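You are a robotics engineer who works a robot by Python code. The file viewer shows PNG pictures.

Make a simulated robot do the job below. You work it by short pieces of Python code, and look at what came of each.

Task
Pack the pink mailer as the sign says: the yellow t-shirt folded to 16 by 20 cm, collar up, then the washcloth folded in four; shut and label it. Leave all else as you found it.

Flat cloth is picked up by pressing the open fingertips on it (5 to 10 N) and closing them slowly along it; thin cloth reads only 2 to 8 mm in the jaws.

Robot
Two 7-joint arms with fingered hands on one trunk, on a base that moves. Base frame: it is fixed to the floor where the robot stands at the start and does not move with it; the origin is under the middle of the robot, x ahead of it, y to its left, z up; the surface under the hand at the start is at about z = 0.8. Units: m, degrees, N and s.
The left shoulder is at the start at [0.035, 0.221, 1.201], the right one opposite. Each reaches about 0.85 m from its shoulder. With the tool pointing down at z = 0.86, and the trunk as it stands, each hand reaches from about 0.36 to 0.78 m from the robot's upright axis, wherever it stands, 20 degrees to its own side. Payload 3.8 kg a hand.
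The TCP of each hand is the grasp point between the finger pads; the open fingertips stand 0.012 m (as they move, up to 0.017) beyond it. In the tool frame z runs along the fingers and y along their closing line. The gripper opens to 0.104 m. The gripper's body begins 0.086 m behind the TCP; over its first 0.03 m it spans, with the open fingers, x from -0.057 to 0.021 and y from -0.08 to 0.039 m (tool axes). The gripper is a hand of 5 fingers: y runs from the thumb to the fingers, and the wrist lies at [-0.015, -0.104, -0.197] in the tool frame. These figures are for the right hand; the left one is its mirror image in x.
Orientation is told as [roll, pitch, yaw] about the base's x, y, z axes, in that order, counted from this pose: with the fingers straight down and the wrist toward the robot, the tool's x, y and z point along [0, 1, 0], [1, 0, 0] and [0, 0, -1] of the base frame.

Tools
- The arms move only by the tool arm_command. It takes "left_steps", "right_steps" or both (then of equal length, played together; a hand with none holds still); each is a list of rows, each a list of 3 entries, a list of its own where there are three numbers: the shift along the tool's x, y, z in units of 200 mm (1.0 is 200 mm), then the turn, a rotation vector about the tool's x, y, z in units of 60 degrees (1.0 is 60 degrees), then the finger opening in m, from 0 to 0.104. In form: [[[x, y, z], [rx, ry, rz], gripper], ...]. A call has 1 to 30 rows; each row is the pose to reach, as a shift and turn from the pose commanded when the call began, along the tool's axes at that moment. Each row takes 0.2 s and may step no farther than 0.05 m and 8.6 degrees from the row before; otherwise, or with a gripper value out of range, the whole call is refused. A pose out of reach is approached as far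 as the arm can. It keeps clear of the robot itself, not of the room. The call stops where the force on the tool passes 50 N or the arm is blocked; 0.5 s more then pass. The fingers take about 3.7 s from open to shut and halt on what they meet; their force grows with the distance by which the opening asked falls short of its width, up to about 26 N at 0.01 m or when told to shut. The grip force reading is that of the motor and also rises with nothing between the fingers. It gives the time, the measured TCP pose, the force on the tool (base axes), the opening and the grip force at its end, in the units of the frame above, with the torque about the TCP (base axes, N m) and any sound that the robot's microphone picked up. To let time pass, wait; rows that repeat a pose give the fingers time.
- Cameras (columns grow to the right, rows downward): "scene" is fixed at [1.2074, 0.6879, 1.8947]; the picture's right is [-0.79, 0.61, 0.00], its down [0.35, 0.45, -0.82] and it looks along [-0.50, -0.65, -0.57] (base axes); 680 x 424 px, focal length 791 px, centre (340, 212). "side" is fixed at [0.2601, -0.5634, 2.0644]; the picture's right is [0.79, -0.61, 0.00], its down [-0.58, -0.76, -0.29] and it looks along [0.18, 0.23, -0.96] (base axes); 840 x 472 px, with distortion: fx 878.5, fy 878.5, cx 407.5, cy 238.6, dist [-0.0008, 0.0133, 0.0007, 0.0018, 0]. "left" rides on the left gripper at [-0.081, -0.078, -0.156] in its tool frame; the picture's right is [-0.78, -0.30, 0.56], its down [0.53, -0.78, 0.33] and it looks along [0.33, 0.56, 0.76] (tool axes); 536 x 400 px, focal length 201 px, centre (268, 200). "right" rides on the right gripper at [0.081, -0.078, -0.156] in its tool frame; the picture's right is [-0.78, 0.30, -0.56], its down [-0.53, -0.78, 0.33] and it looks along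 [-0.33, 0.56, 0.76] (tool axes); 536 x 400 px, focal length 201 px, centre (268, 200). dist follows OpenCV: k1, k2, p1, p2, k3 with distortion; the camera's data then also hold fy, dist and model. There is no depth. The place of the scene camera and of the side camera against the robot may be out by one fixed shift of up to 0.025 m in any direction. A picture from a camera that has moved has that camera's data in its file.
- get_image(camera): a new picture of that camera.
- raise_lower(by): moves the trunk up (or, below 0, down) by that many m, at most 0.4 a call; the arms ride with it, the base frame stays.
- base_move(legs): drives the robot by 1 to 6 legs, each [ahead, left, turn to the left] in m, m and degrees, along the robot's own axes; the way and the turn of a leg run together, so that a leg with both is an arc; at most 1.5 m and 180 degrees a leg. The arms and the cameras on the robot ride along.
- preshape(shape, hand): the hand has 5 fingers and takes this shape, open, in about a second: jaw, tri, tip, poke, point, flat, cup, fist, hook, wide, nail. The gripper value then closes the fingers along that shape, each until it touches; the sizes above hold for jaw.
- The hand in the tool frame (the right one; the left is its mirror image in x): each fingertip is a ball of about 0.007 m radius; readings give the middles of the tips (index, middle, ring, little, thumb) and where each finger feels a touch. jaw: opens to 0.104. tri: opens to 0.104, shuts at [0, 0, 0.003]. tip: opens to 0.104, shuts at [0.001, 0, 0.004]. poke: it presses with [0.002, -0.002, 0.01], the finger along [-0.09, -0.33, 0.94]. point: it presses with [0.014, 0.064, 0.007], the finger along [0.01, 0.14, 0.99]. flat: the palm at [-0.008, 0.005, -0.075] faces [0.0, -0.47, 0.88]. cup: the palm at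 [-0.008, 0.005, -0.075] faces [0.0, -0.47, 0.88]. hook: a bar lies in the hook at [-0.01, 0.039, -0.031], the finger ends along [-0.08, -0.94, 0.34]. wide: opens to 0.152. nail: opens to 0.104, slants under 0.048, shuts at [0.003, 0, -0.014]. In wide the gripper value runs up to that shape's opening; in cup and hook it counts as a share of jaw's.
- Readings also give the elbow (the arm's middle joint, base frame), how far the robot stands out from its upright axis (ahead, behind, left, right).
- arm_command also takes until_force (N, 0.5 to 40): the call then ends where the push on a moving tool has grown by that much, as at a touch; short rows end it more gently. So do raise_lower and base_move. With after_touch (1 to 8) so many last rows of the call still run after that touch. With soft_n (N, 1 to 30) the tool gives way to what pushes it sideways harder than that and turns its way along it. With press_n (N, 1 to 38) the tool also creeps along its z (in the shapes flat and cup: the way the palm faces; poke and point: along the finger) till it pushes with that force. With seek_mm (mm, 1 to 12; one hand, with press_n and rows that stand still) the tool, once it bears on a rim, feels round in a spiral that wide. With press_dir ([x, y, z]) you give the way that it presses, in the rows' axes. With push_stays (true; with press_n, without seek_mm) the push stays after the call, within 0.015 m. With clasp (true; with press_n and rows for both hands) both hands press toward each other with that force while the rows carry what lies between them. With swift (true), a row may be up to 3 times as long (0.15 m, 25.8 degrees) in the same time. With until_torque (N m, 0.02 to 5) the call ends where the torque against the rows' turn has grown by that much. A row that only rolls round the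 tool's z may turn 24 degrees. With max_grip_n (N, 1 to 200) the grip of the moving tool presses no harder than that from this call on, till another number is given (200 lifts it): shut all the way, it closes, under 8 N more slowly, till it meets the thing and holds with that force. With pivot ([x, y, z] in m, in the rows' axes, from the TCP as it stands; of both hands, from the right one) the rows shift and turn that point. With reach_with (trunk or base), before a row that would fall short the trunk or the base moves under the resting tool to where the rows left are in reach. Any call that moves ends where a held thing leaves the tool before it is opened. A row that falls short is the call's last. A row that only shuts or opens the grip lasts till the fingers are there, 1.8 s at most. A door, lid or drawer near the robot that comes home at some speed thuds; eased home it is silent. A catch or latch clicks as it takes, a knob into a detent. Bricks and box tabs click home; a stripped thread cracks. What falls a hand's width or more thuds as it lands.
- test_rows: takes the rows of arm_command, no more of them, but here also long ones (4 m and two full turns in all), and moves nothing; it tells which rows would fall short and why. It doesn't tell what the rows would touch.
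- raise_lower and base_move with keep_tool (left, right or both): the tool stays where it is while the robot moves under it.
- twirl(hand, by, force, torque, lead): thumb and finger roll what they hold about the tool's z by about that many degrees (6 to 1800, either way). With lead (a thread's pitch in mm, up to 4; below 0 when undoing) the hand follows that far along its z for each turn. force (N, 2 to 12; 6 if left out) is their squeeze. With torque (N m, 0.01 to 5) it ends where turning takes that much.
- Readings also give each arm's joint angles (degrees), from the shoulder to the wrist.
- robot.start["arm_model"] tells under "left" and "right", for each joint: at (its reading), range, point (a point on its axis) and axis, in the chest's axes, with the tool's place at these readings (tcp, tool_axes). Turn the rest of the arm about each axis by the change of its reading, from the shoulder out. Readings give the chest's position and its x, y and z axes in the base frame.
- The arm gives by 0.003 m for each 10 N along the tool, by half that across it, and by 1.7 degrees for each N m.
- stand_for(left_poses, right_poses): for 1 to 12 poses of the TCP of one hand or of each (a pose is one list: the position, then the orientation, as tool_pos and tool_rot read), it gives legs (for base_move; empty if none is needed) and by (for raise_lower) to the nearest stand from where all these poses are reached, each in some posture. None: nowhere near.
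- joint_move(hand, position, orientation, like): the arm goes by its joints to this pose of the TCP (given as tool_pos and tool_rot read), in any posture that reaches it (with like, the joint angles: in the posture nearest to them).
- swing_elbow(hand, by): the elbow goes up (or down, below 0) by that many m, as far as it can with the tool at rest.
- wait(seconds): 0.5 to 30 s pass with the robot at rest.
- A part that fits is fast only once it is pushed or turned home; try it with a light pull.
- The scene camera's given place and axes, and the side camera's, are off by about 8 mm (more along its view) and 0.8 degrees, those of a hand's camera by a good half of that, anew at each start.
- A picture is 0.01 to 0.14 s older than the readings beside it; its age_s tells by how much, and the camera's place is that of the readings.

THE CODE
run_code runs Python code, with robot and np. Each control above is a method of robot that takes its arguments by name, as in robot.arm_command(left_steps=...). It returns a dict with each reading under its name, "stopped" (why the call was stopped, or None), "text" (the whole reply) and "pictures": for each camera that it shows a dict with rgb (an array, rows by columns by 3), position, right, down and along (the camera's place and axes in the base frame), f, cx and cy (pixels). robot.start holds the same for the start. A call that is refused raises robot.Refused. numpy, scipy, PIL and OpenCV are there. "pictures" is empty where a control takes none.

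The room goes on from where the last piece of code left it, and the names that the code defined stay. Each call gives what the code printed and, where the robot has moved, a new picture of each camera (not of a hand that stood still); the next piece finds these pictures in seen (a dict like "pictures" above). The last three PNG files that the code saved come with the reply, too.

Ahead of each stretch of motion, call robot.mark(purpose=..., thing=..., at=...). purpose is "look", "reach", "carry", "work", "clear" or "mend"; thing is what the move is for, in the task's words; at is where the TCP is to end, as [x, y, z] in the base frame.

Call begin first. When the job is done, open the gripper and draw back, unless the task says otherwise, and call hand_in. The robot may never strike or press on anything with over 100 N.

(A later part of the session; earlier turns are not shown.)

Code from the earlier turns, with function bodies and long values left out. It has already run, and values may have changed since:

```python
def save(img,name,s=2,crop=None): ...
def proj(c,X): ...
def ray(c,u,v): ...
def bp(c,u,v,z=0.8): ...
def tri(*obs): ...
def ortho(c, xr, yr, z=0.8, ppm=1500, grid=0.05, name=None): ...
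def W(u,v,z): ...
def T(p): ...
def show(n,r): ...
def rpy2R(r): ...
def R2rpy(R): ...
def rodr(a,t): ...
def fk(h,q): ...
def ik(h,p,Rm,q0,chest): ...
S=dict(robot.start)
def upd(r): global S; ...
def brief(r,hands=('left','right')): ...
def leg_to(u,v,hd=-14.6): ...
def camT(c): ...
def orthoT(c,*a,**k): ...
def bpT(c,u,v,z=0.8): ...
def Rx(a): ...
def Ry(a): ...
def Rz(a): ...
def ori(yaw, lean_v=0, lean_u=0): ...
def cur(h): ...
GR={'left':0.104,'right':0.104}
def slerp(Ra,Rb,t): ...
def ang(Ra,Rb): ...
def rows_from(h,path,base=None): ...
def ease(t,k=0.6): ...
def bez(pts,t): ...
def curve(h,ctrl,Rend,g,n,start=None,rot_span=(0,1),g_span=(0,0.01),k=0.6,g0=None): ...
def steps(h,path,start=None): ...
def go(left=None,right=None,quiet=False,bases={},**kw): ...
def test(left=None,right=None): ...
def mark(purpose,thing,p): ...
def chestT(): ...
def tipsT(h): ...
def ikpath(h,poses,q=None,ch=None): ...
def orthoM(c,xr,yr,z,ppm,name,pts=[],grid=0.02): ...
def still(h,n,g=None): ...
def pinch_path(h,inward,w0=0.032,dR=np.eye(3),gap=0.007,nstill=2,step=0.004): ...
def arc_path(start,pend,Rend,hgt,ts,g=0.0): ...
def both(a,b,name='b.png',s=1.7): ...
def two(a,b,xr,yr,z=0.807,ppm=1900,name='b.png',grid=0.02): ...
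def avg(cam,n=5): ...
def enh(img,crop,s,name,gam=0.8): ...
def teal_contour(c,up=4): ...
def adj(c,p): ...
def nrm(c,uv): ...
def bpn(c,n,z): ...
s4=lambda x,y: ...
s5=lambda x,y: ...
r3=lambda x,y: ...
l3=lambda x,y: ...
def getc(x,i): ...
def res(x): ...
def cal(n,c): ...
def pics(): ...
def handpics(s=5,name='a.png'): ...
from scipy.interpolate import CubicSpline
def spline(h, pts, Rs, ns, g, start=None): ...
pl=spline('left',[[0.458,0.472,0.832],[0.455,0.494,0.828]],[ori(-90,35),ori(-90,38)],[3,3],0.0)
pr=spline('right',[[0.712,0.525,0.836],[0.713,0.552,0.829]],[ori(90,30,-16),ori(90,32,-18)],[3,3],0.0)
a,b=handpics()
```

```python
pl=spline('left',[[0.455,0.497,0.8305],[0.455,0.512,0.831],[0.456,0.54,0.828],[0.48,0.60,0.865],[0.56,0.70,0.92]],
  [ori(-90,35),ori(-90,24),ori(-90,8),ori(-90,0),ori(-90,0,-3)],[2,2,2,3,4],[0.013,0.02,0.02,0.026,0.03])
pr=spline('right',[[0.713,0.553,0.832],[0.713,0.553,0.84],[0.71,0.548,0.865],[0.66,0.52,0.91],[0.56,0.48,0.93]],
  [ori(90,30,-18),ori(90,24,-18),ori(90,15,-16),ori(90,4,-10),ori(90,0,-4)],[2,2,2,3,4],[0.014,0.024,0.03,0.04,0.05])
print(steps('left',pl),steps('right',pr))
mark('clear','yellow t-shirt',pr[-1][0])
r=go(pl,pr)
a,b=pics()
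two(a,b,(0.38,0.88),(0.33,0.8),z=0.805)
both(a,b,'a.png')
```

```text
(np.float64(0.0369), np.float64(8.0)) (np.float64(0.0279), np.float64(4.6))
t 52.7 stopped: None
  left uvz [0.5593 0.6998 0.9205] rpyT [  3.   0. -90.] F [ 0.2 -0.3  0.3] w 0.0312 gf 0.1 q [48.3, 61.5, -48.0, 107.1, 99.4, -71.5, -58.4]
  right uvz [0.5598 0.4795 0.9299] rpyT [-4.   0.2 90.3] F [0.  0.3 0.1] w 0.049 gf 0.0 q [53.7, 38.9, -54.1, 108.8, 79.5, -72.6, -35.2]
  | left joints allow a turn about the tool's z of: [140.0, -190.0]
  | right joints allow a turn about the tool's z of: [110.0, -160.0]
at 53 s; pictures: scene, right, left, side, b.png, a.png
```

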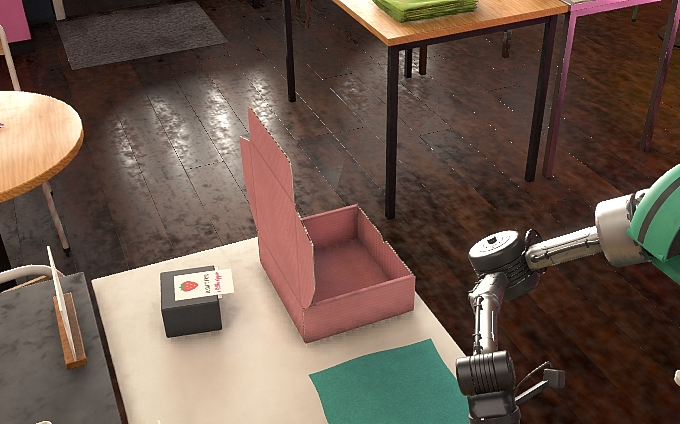

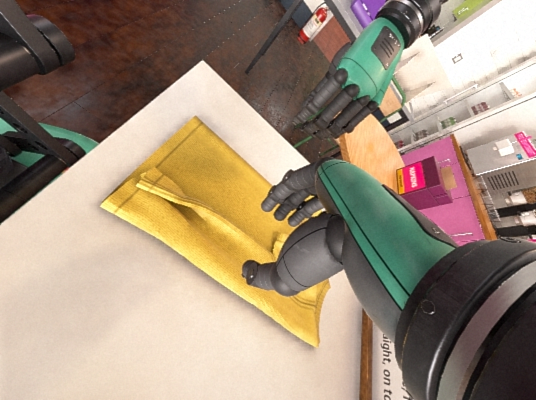

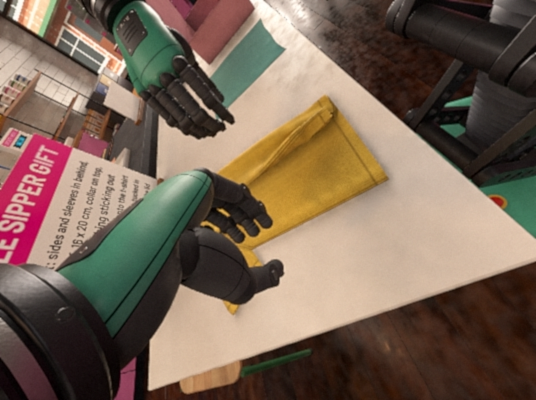

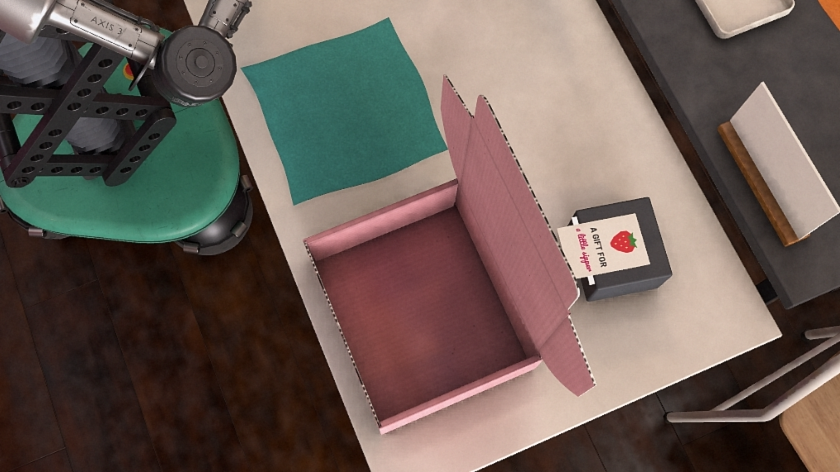

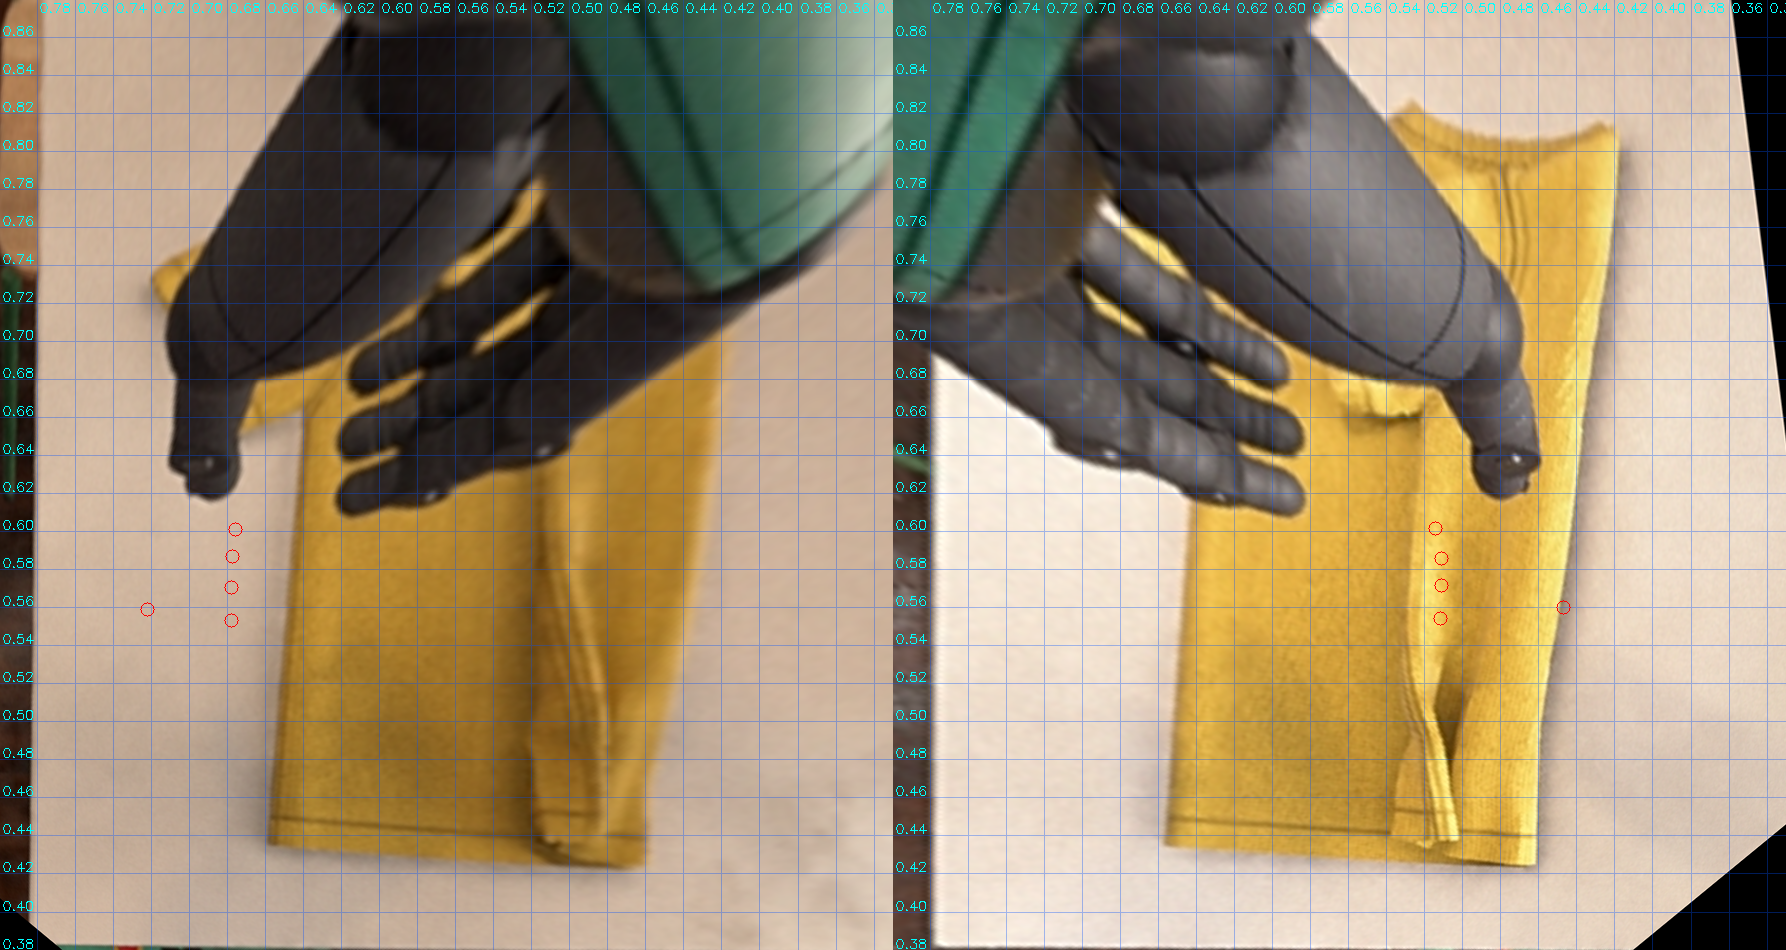

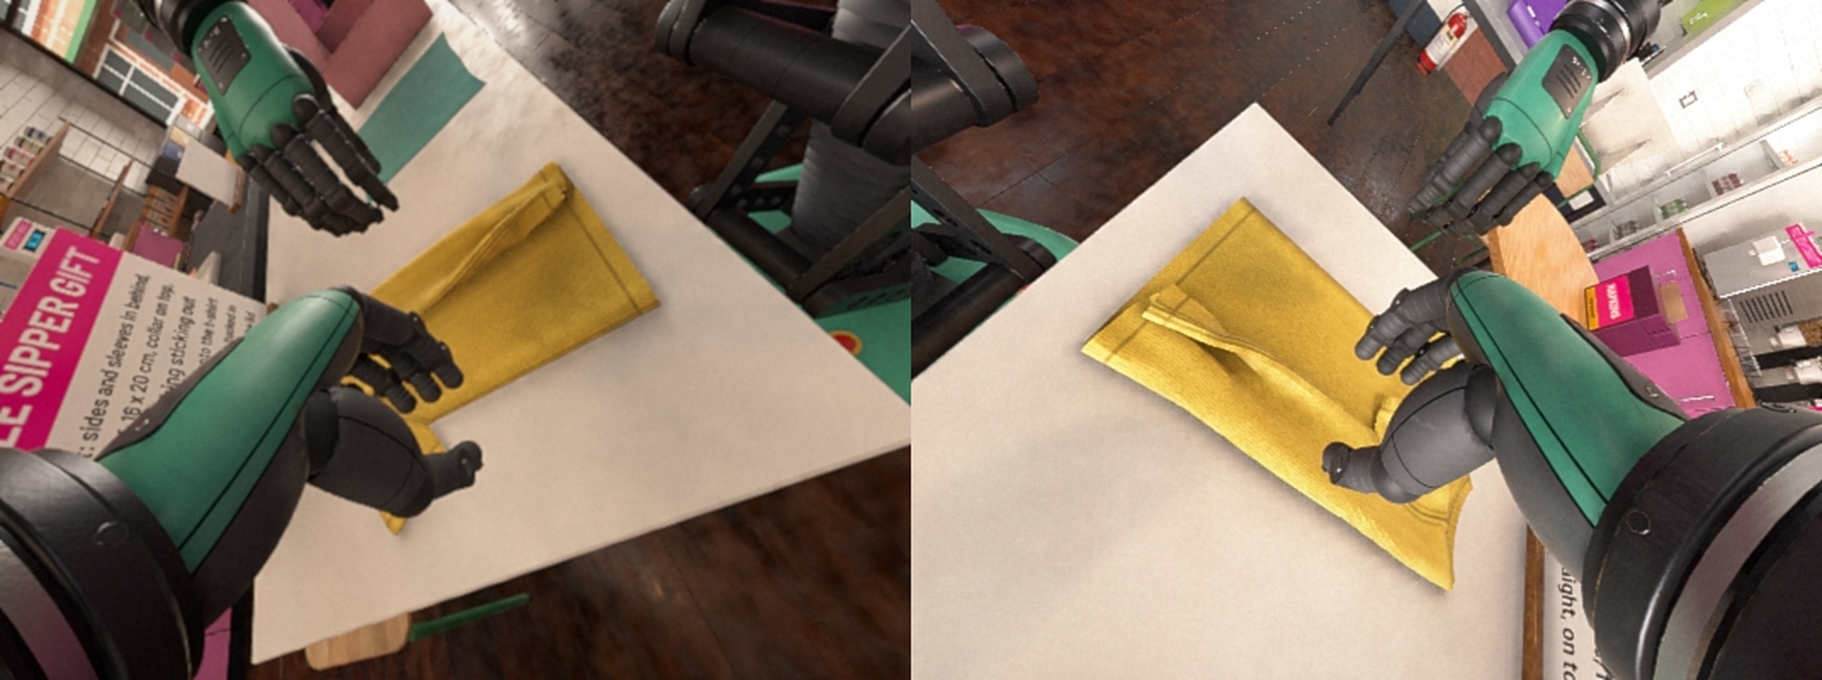

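```python
RL=ori(-94.6,2);RR=ori(85.4,3.5)
pl=curve('left',[[0.66,0.66,0.92],[0.635,0.512,0.90],[0.633,0.512,0.828]],RL,0.054,10,k=0.5)
pr=curve('right',[[0.485,0.49,0.92],[0.49,0.519,0.89],[0.49,0.519,0.828]],RR,0.044,10,k=0.5)
print(steps('left',pl),steps('right',pr))
mark('mend','yellow t-shirt',[0.49,0.519,0.817])
r=go(pl,pr)
r=go(still('left',6),still('right',6),press_n=6)
def cop(h):
    F=T(S[h+'_ft_force']);M=T(S[h+'_moment']);return np.array([-M[1]/F[2],M[0]/F[2]])
print(cop('left'),cop('right'),tipsT('left'),tipsT('right'))
a,b=handpics()
two(a,b,(0.38,0.88),(0.33,0.8),z=0.805)
```

```text
(np.float64(0.0345), np.float64(0.7)) (np.float64(0.0165), np.float64(0.9))
t 55.2 stopped: None
  left uvz [0.6337 0.5113 0.8268] rpyT [ -0.1  -2.  -94.6] F [-0.1  0.1  0.3] w 0.0528 gf 0.1 q [57.4, 22.1, -61.8, 71.8, 87.3, -67.8, -61.1]
  right uvz [0.4901 0.5194 0.8279] rpyT [-0.2  3.1 85.5] F [-0.2  0.9  0.4] w 0.0433 gf 0.1 q [43.4, 35.9, -63.8, 112.3, 62.3, -64.8, -22.7]
  | left joints allow a turn about the tool's z of: [60.0, -100.0]
  | right joints allow a turn about the tool's z of: [130.0, -170.0]
t 56.7 stopped: None
  left uvz [0.6337 0.5115 0.816 ] rpyT [  0.   -2.1 -94.6] F [-0.6  0.3  4.4] w 0.0528 gf 0.1 q [56.6, 21.5, -61.9, 70.3, 87.1, -67.0, -62.5]
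  right uvz [0.4899 0.5183 0.8155] rpyT [-0.2  3.4 85.5] F [0.3 0.3 4.8] w 0.0437 gf 0.1 q [42.6, 35.6, -64.4, 110.9, 61.6, -63.7, -23.7]
  | left joints allow a turn about the tool's z of: [50.0, -100.0]
  | right joints allow a turn about the tool's z of: [130.0, -170.0]
[0.0114 0.0194] [0.0114 0.0223] [[0.6252 0.478  0.8132]
 [0.6422 0.4764 0.8136]
 [0.6586 0.4745 0.8171]
 [0.674  0.4727 0.8291]
 [0.6364 0.5463 0.8119]] [[0.4862 0.5476 0.81  ]
 [0.503  0.5456 0.8102]
 [0.5194 0.5458 0.8135]
 [0.5357 0.5478 0.8258]
 [0.4879 0.4885 0.8142]]
at 57 s; pictures: scene, right, left, side, a.png, b.png
```

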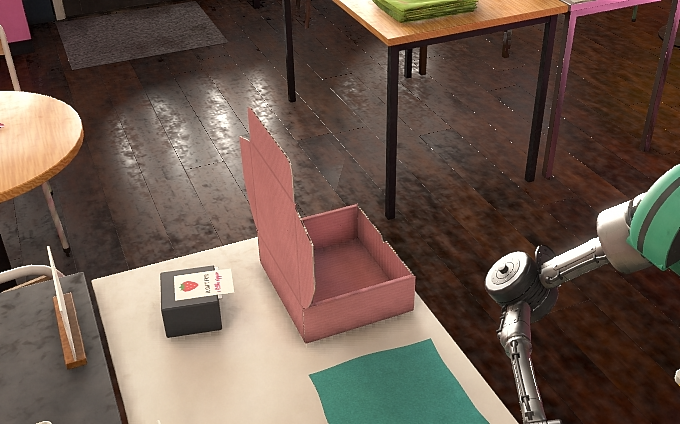

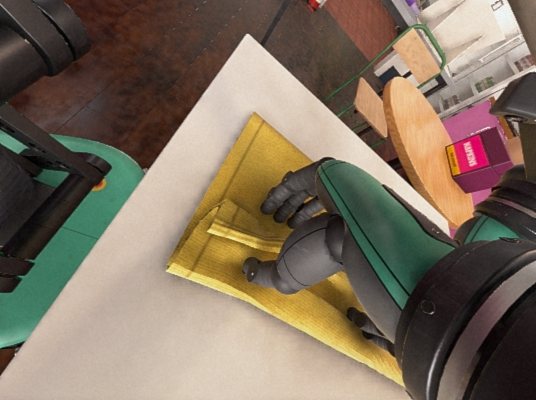

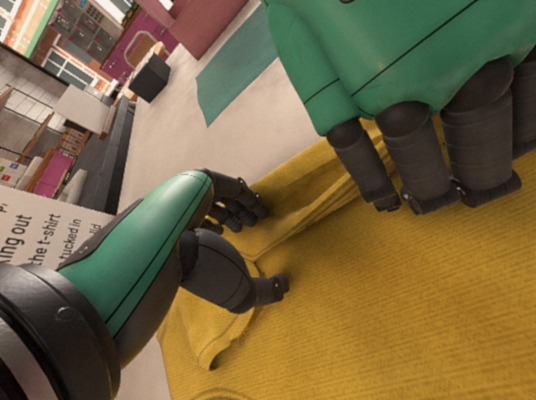

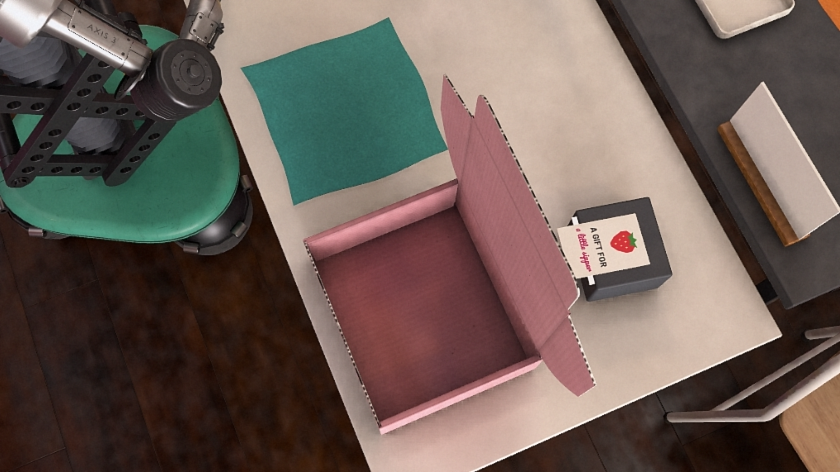

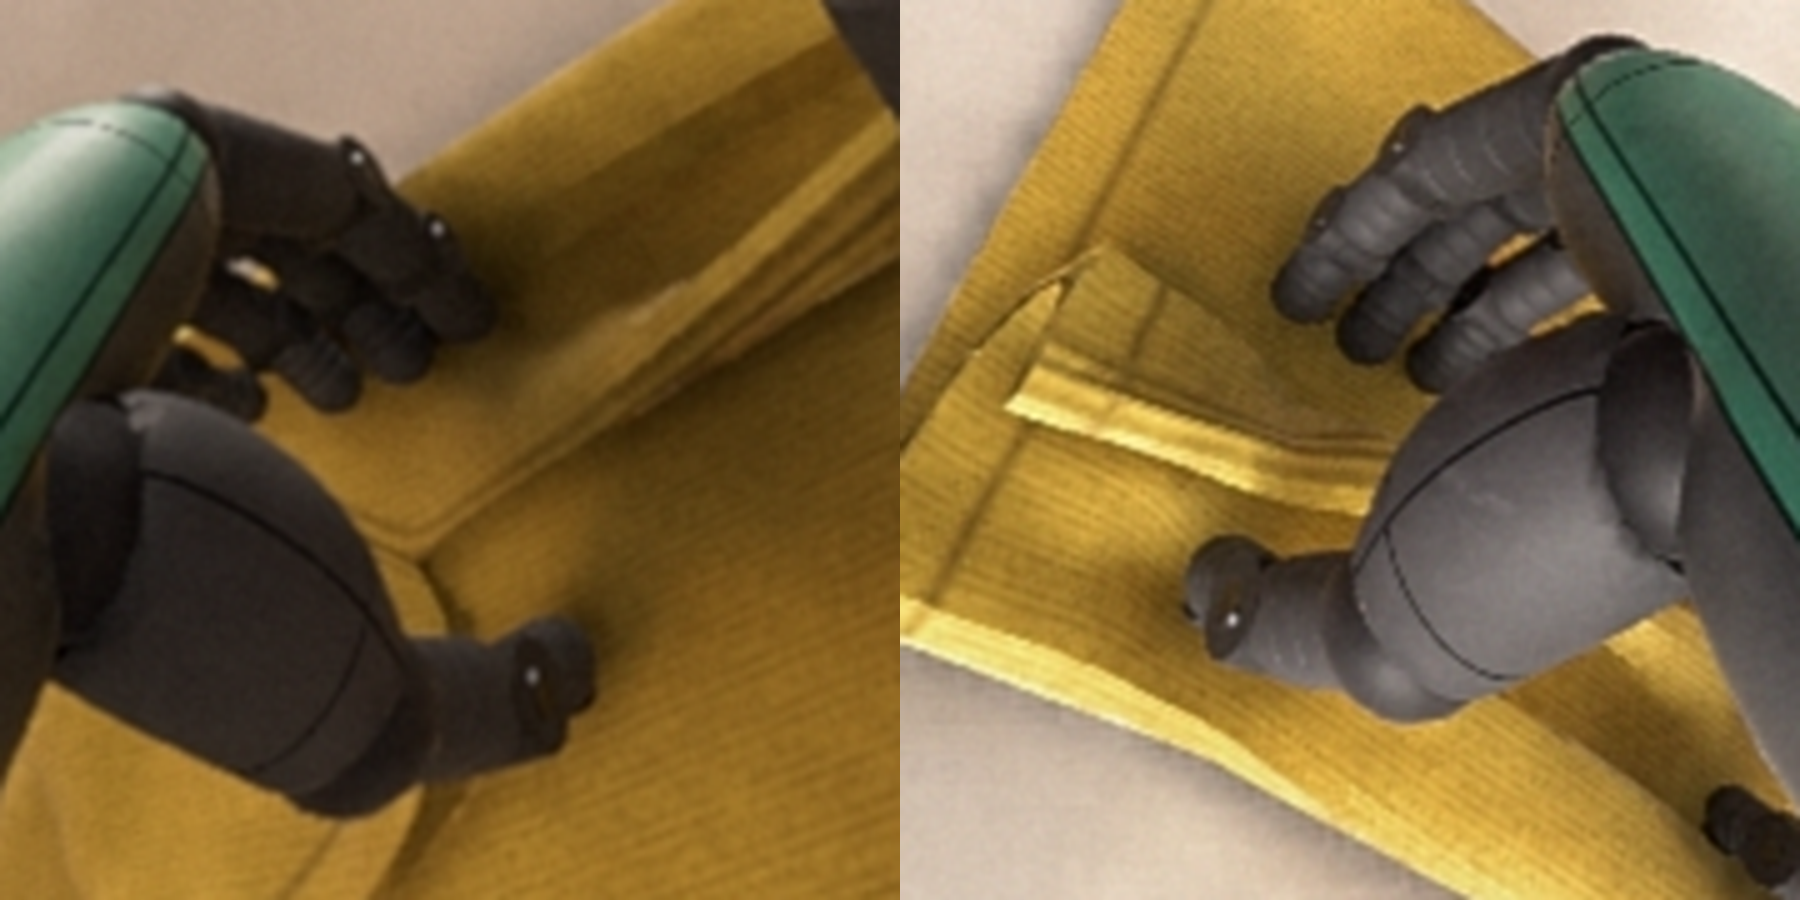

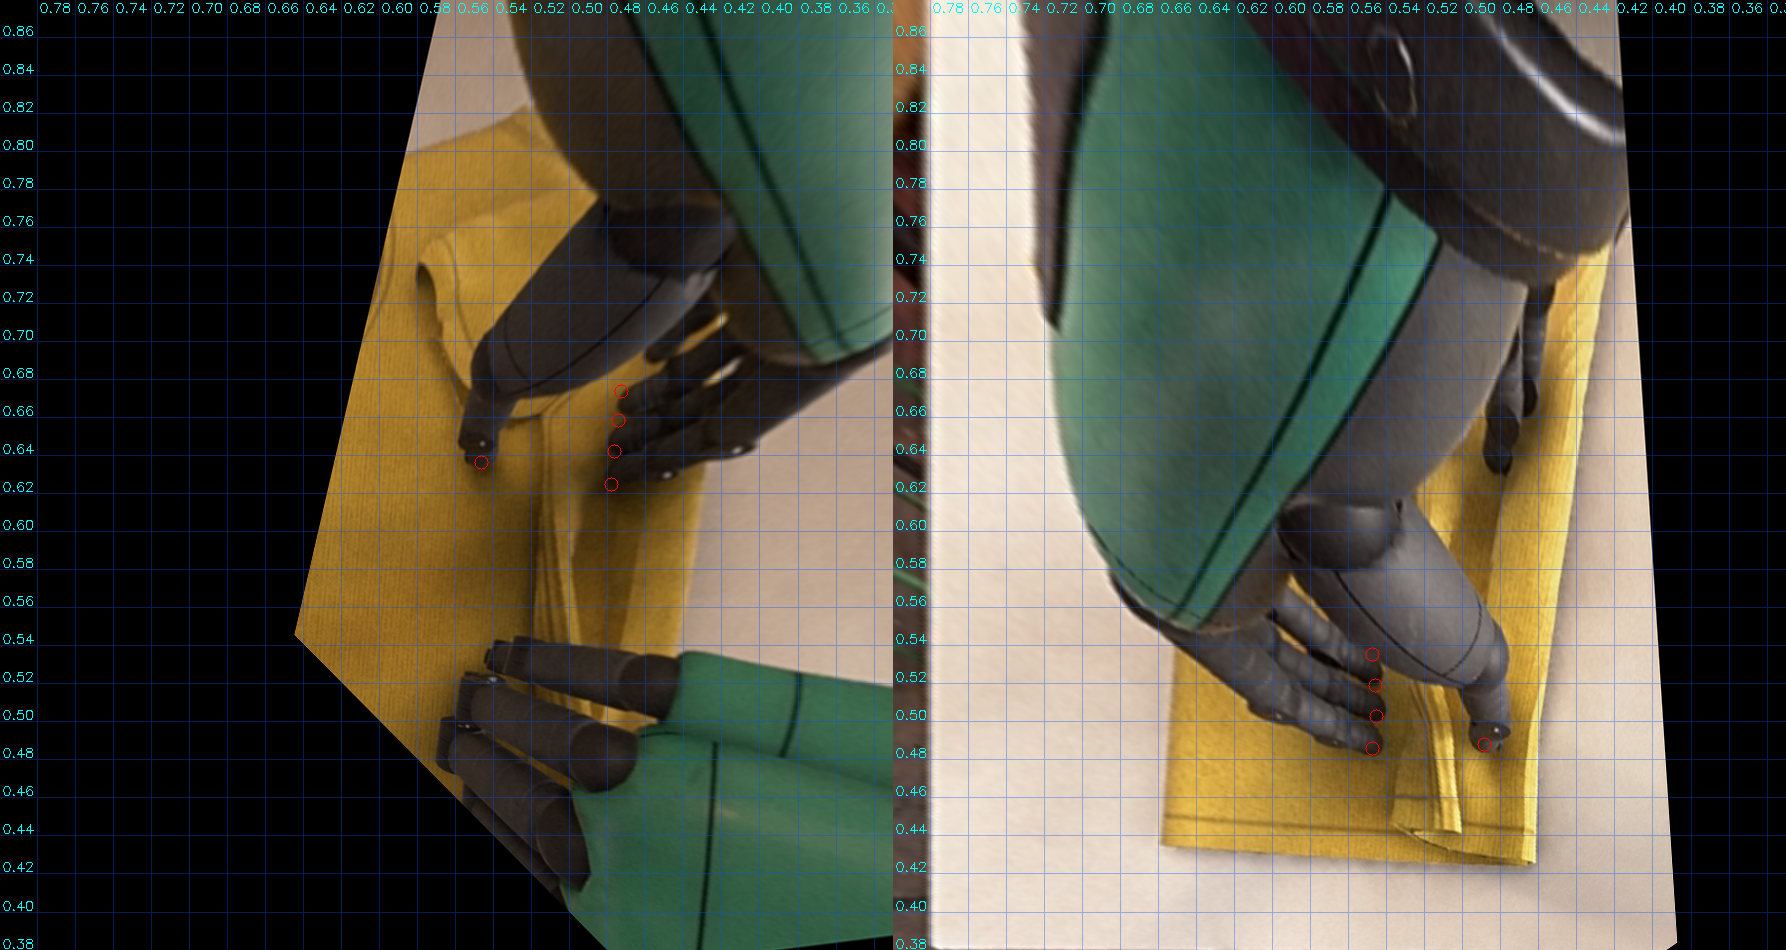

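```python
dv=np.array([np.sin(np.radians(4.6)),np.cos(np.radians(4.6)),0])
def spread(h,w0,w1,n,Rend,d):
    p,Rm=cur(h);return [(p+d*(w1-w0)/2*i/n,slerp(Rm,Rend,i/n),w0+(w1-w0)*i/n) for i in range(1,n+1)]
mark('mend','yellow t-shirt',[0.488,0.49,0.816])
r=go(spread('left',0.054,0.079,6,ori(-94.6,1.1),-dv),spread('right',0.044,0.073,6,ori(85.4,1.9),-dv),press_n=5)
print(cop('left'),cop('right'),tipsT('left')[[0,4]],tipsT('right')[[0,4]])
a,b=handpics()
two(a,b,(0.38,0.88),(0.33,0.8),z=0.805)
```

```text
t 58.6 stopped: None
  left uvz [0.6322 0.4991 0.8152] rpyT [  0.1  -1.2 -94.6] F [0.5 1.3 4.4] w 0.0836 gf 8.1 q [57.1, 19.9, -62.7, 70.0, 85.5, -66.7, -60.7]
  right uvz [0.4888 0.504  0.8147] rpyT [-0.3  1.5 85.4] F [ 0.4 -0.7  4.8] w 0.0749 gf 0.0 q [40.9, 39.2, -63.0, 112.5, 63.9, -61.1, -26.3]
  | left joints allow a turn about the tool's z of: [50.0, -110.0]
  | right joints allow a turn about the tool's z of: [140.0, -170.0]
[-0.006  -0.0039] [0.0194 0.033 ] [[0.6213 0.4497 0.8124]
 [0.6362 0.5489 0.8108]] [[0.487  0.5517 0.8103]
 [0.4853 0.459  0.8139]]
at 59 s; pictures: scene, right, left, side, a.png, b.png
```

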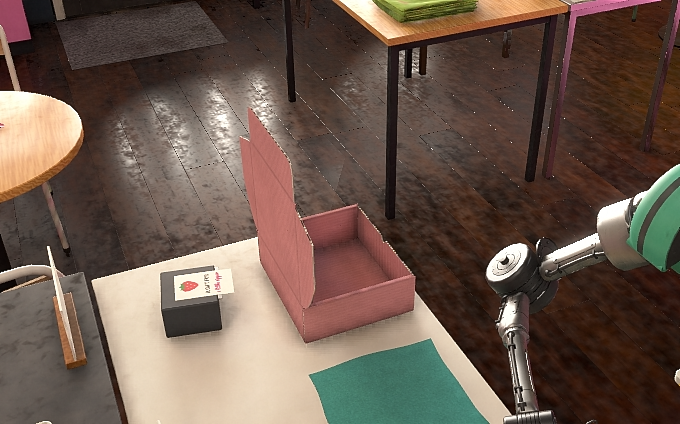

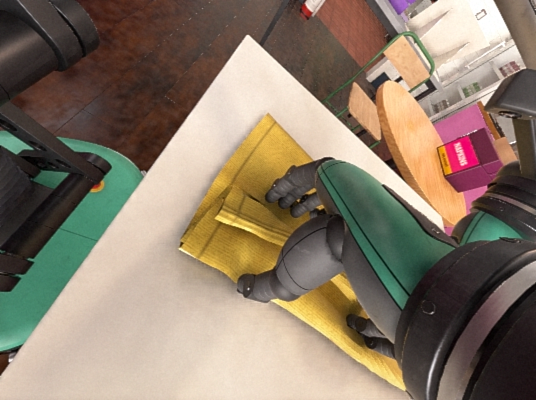

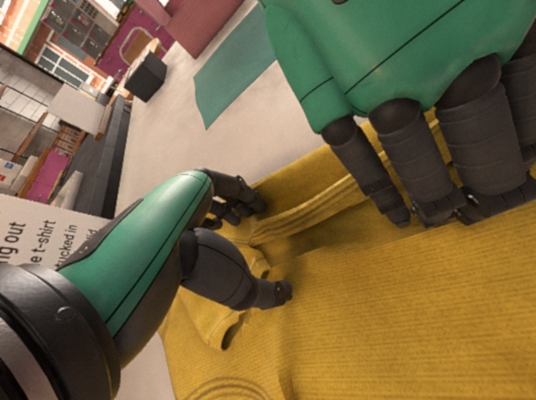

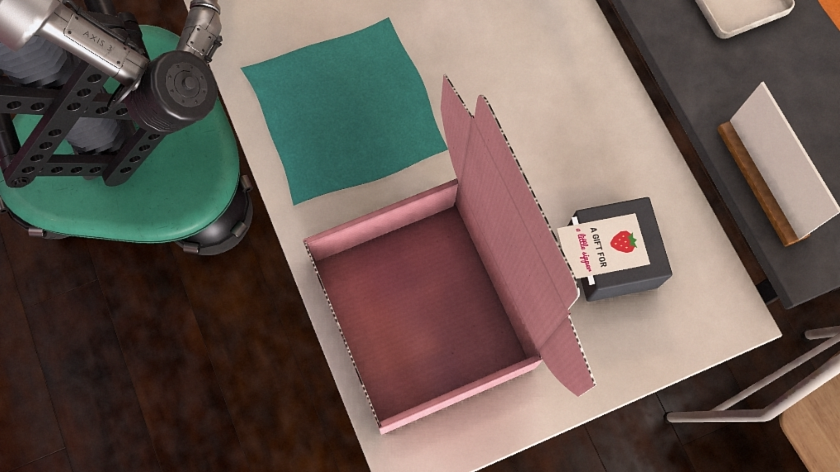

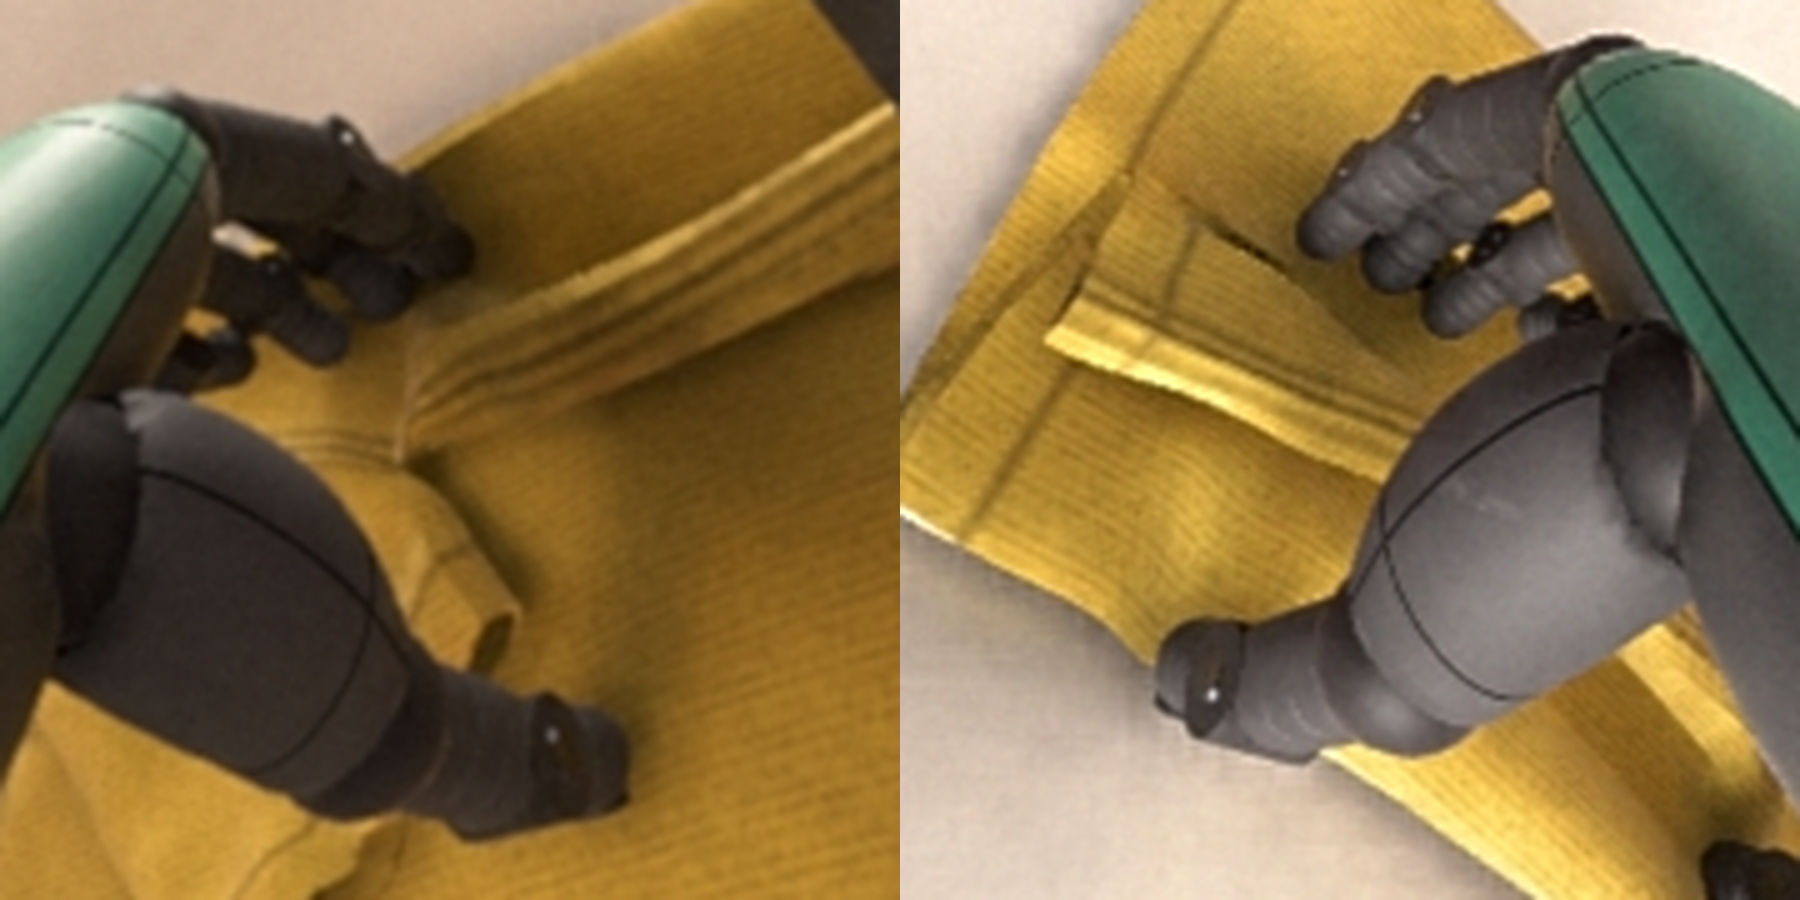

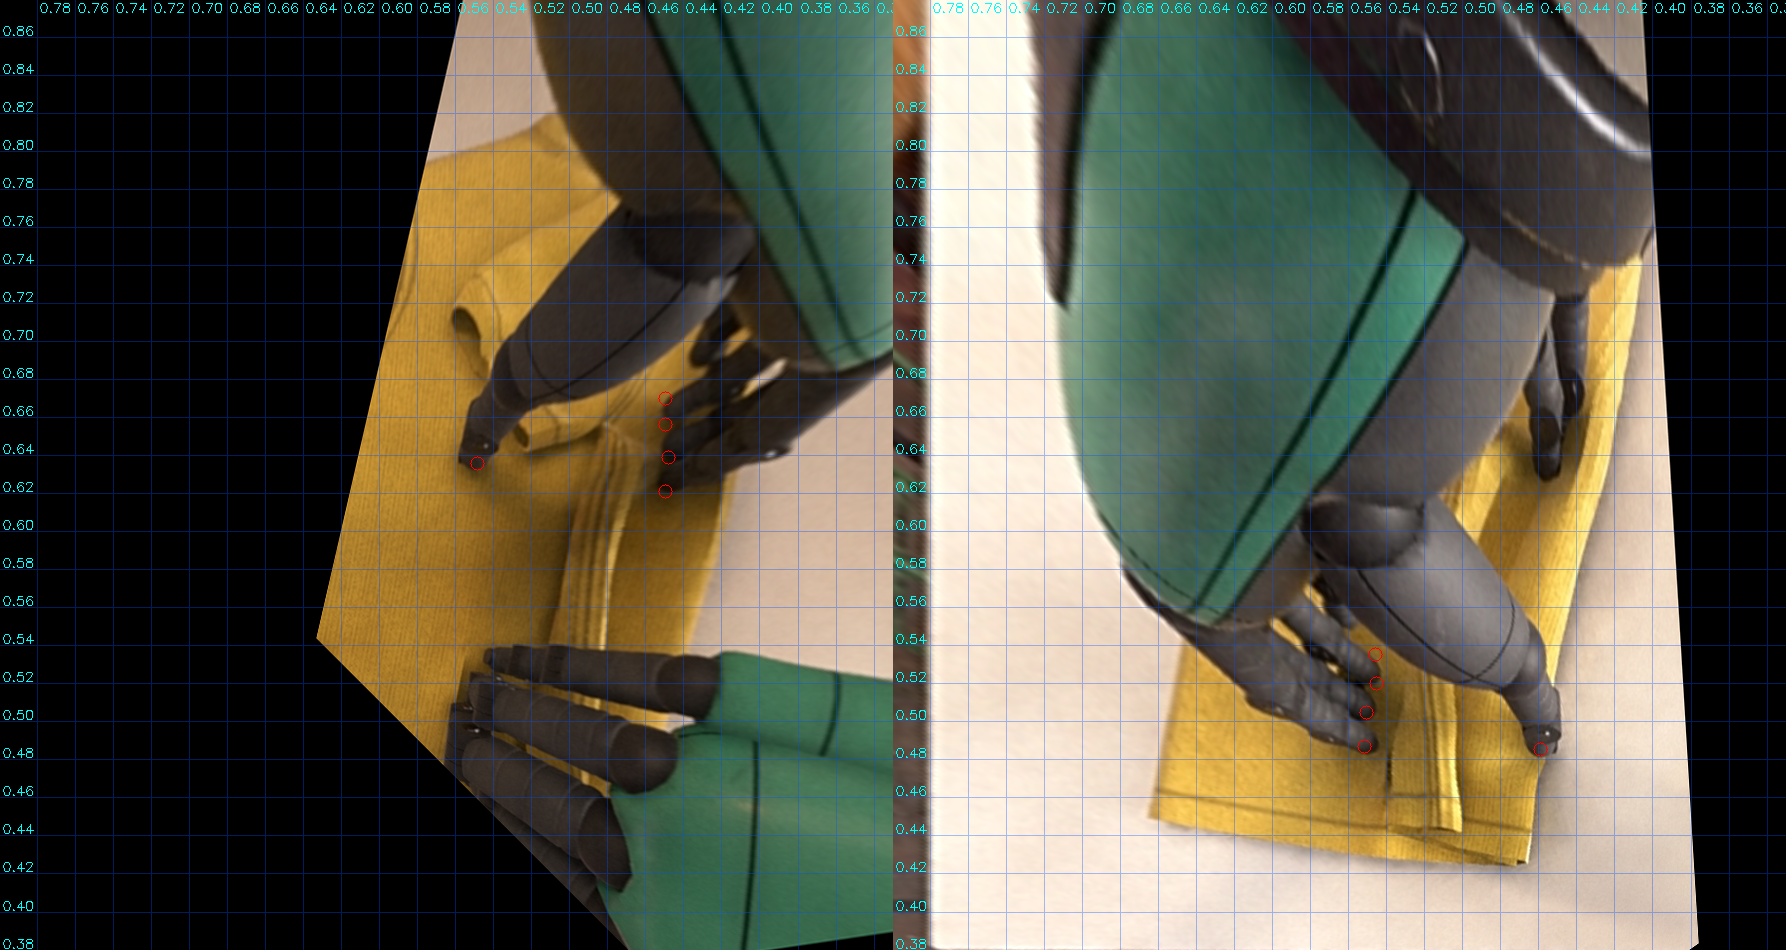

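```python
def tcp_from_fingers(tip,Rm,w): return np.asarray(tip)-Rm@np.array([0,w/2+0.0075,0.004])
pR,RR0=cur('right');tipF=pR+RR0@np.array([0,0.075/2+0.0075,0.004])
pr=[]
for ln,w in[(6,0.075),(11,0.075),(13,0.069),(14,0.063),(14,0.057),(14,0.051),(12,0.046),(6,0.046),(0.3,0.046)]:
    Rm=ori(83,ln);pr.append((tcp_from_fingers(tipF+[0,0,0.0012],Rm,w),Rm,w))
mark('mend','yellow t-shirt',pr[-1][0])
r=go(None,pr)
r=go(still('left',3),still('right',3),press_n=8)
print(cop('left'),cop('right'),tipsT('left')[[0,4]],tipsT('right')[[0,4]])
a,b=handpics()
two(a,b,(0.38,0.88),(0.33,0.8),z=0.805)
```

```text
t 61.5 stopped: None
  left uvz [0.6322 0.4979 0.8161] rpyT [  0.1  -1.2 -94.6] F [-0.2 -1.3  4.9] w 0.0521 gf 0.5 q [57.2, 19.7, -62.7, 69.9, 85.6, -66.7, -60.7]
  right uvz [0.4885 0.5177 0.8149] rpyT [-0.2  0.9 82.7] F [ 0.1 -0.2  4.1] w 0.0399 gf 2.4 q [40.3, 37.3, -63.2, 112.4, 60.4, -60.6, -22.0]
  | right joints allow a turn about the tool's z of: [130.0, -170.0]
t 62.7 stopped: None
  left uvz [0.6323 0.4977 0.8159] rpyT [  0.2  -1.2 -94.6] F [-0.6 -1.   7.6] w 0.0521 gf 0.5 q [57.2, 19.6, -62.7, 69.7, 85.5, -66.7, -60.8]
  right uvz [0.4887 0.5183 0.8145] rpyT [ 0.1  0.9 82.7] F [-0.3  1.3  7. ] w 0.0376 gf 0.2 q [40.4, 37.1, -63.1, 112.0, 61.0, -60.7, -22.3]
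  | left joints allow a turn about the tool's z of: [50.0, -100.0]
  | right joints allow a turn about the tool's z of: [130.0, -170.0]
[-0.0013  0.0051] [-0.0019 -0.0212] [[0.6247 0.4655 0.8126]
 [0.6352 0.531  0.8127]] [[0.4852 0.5428 0.8103]
 [0.4853 0.4933 0.8133]]
at 63 s; pictures: scene, right, left, side, a.png, b.png
```

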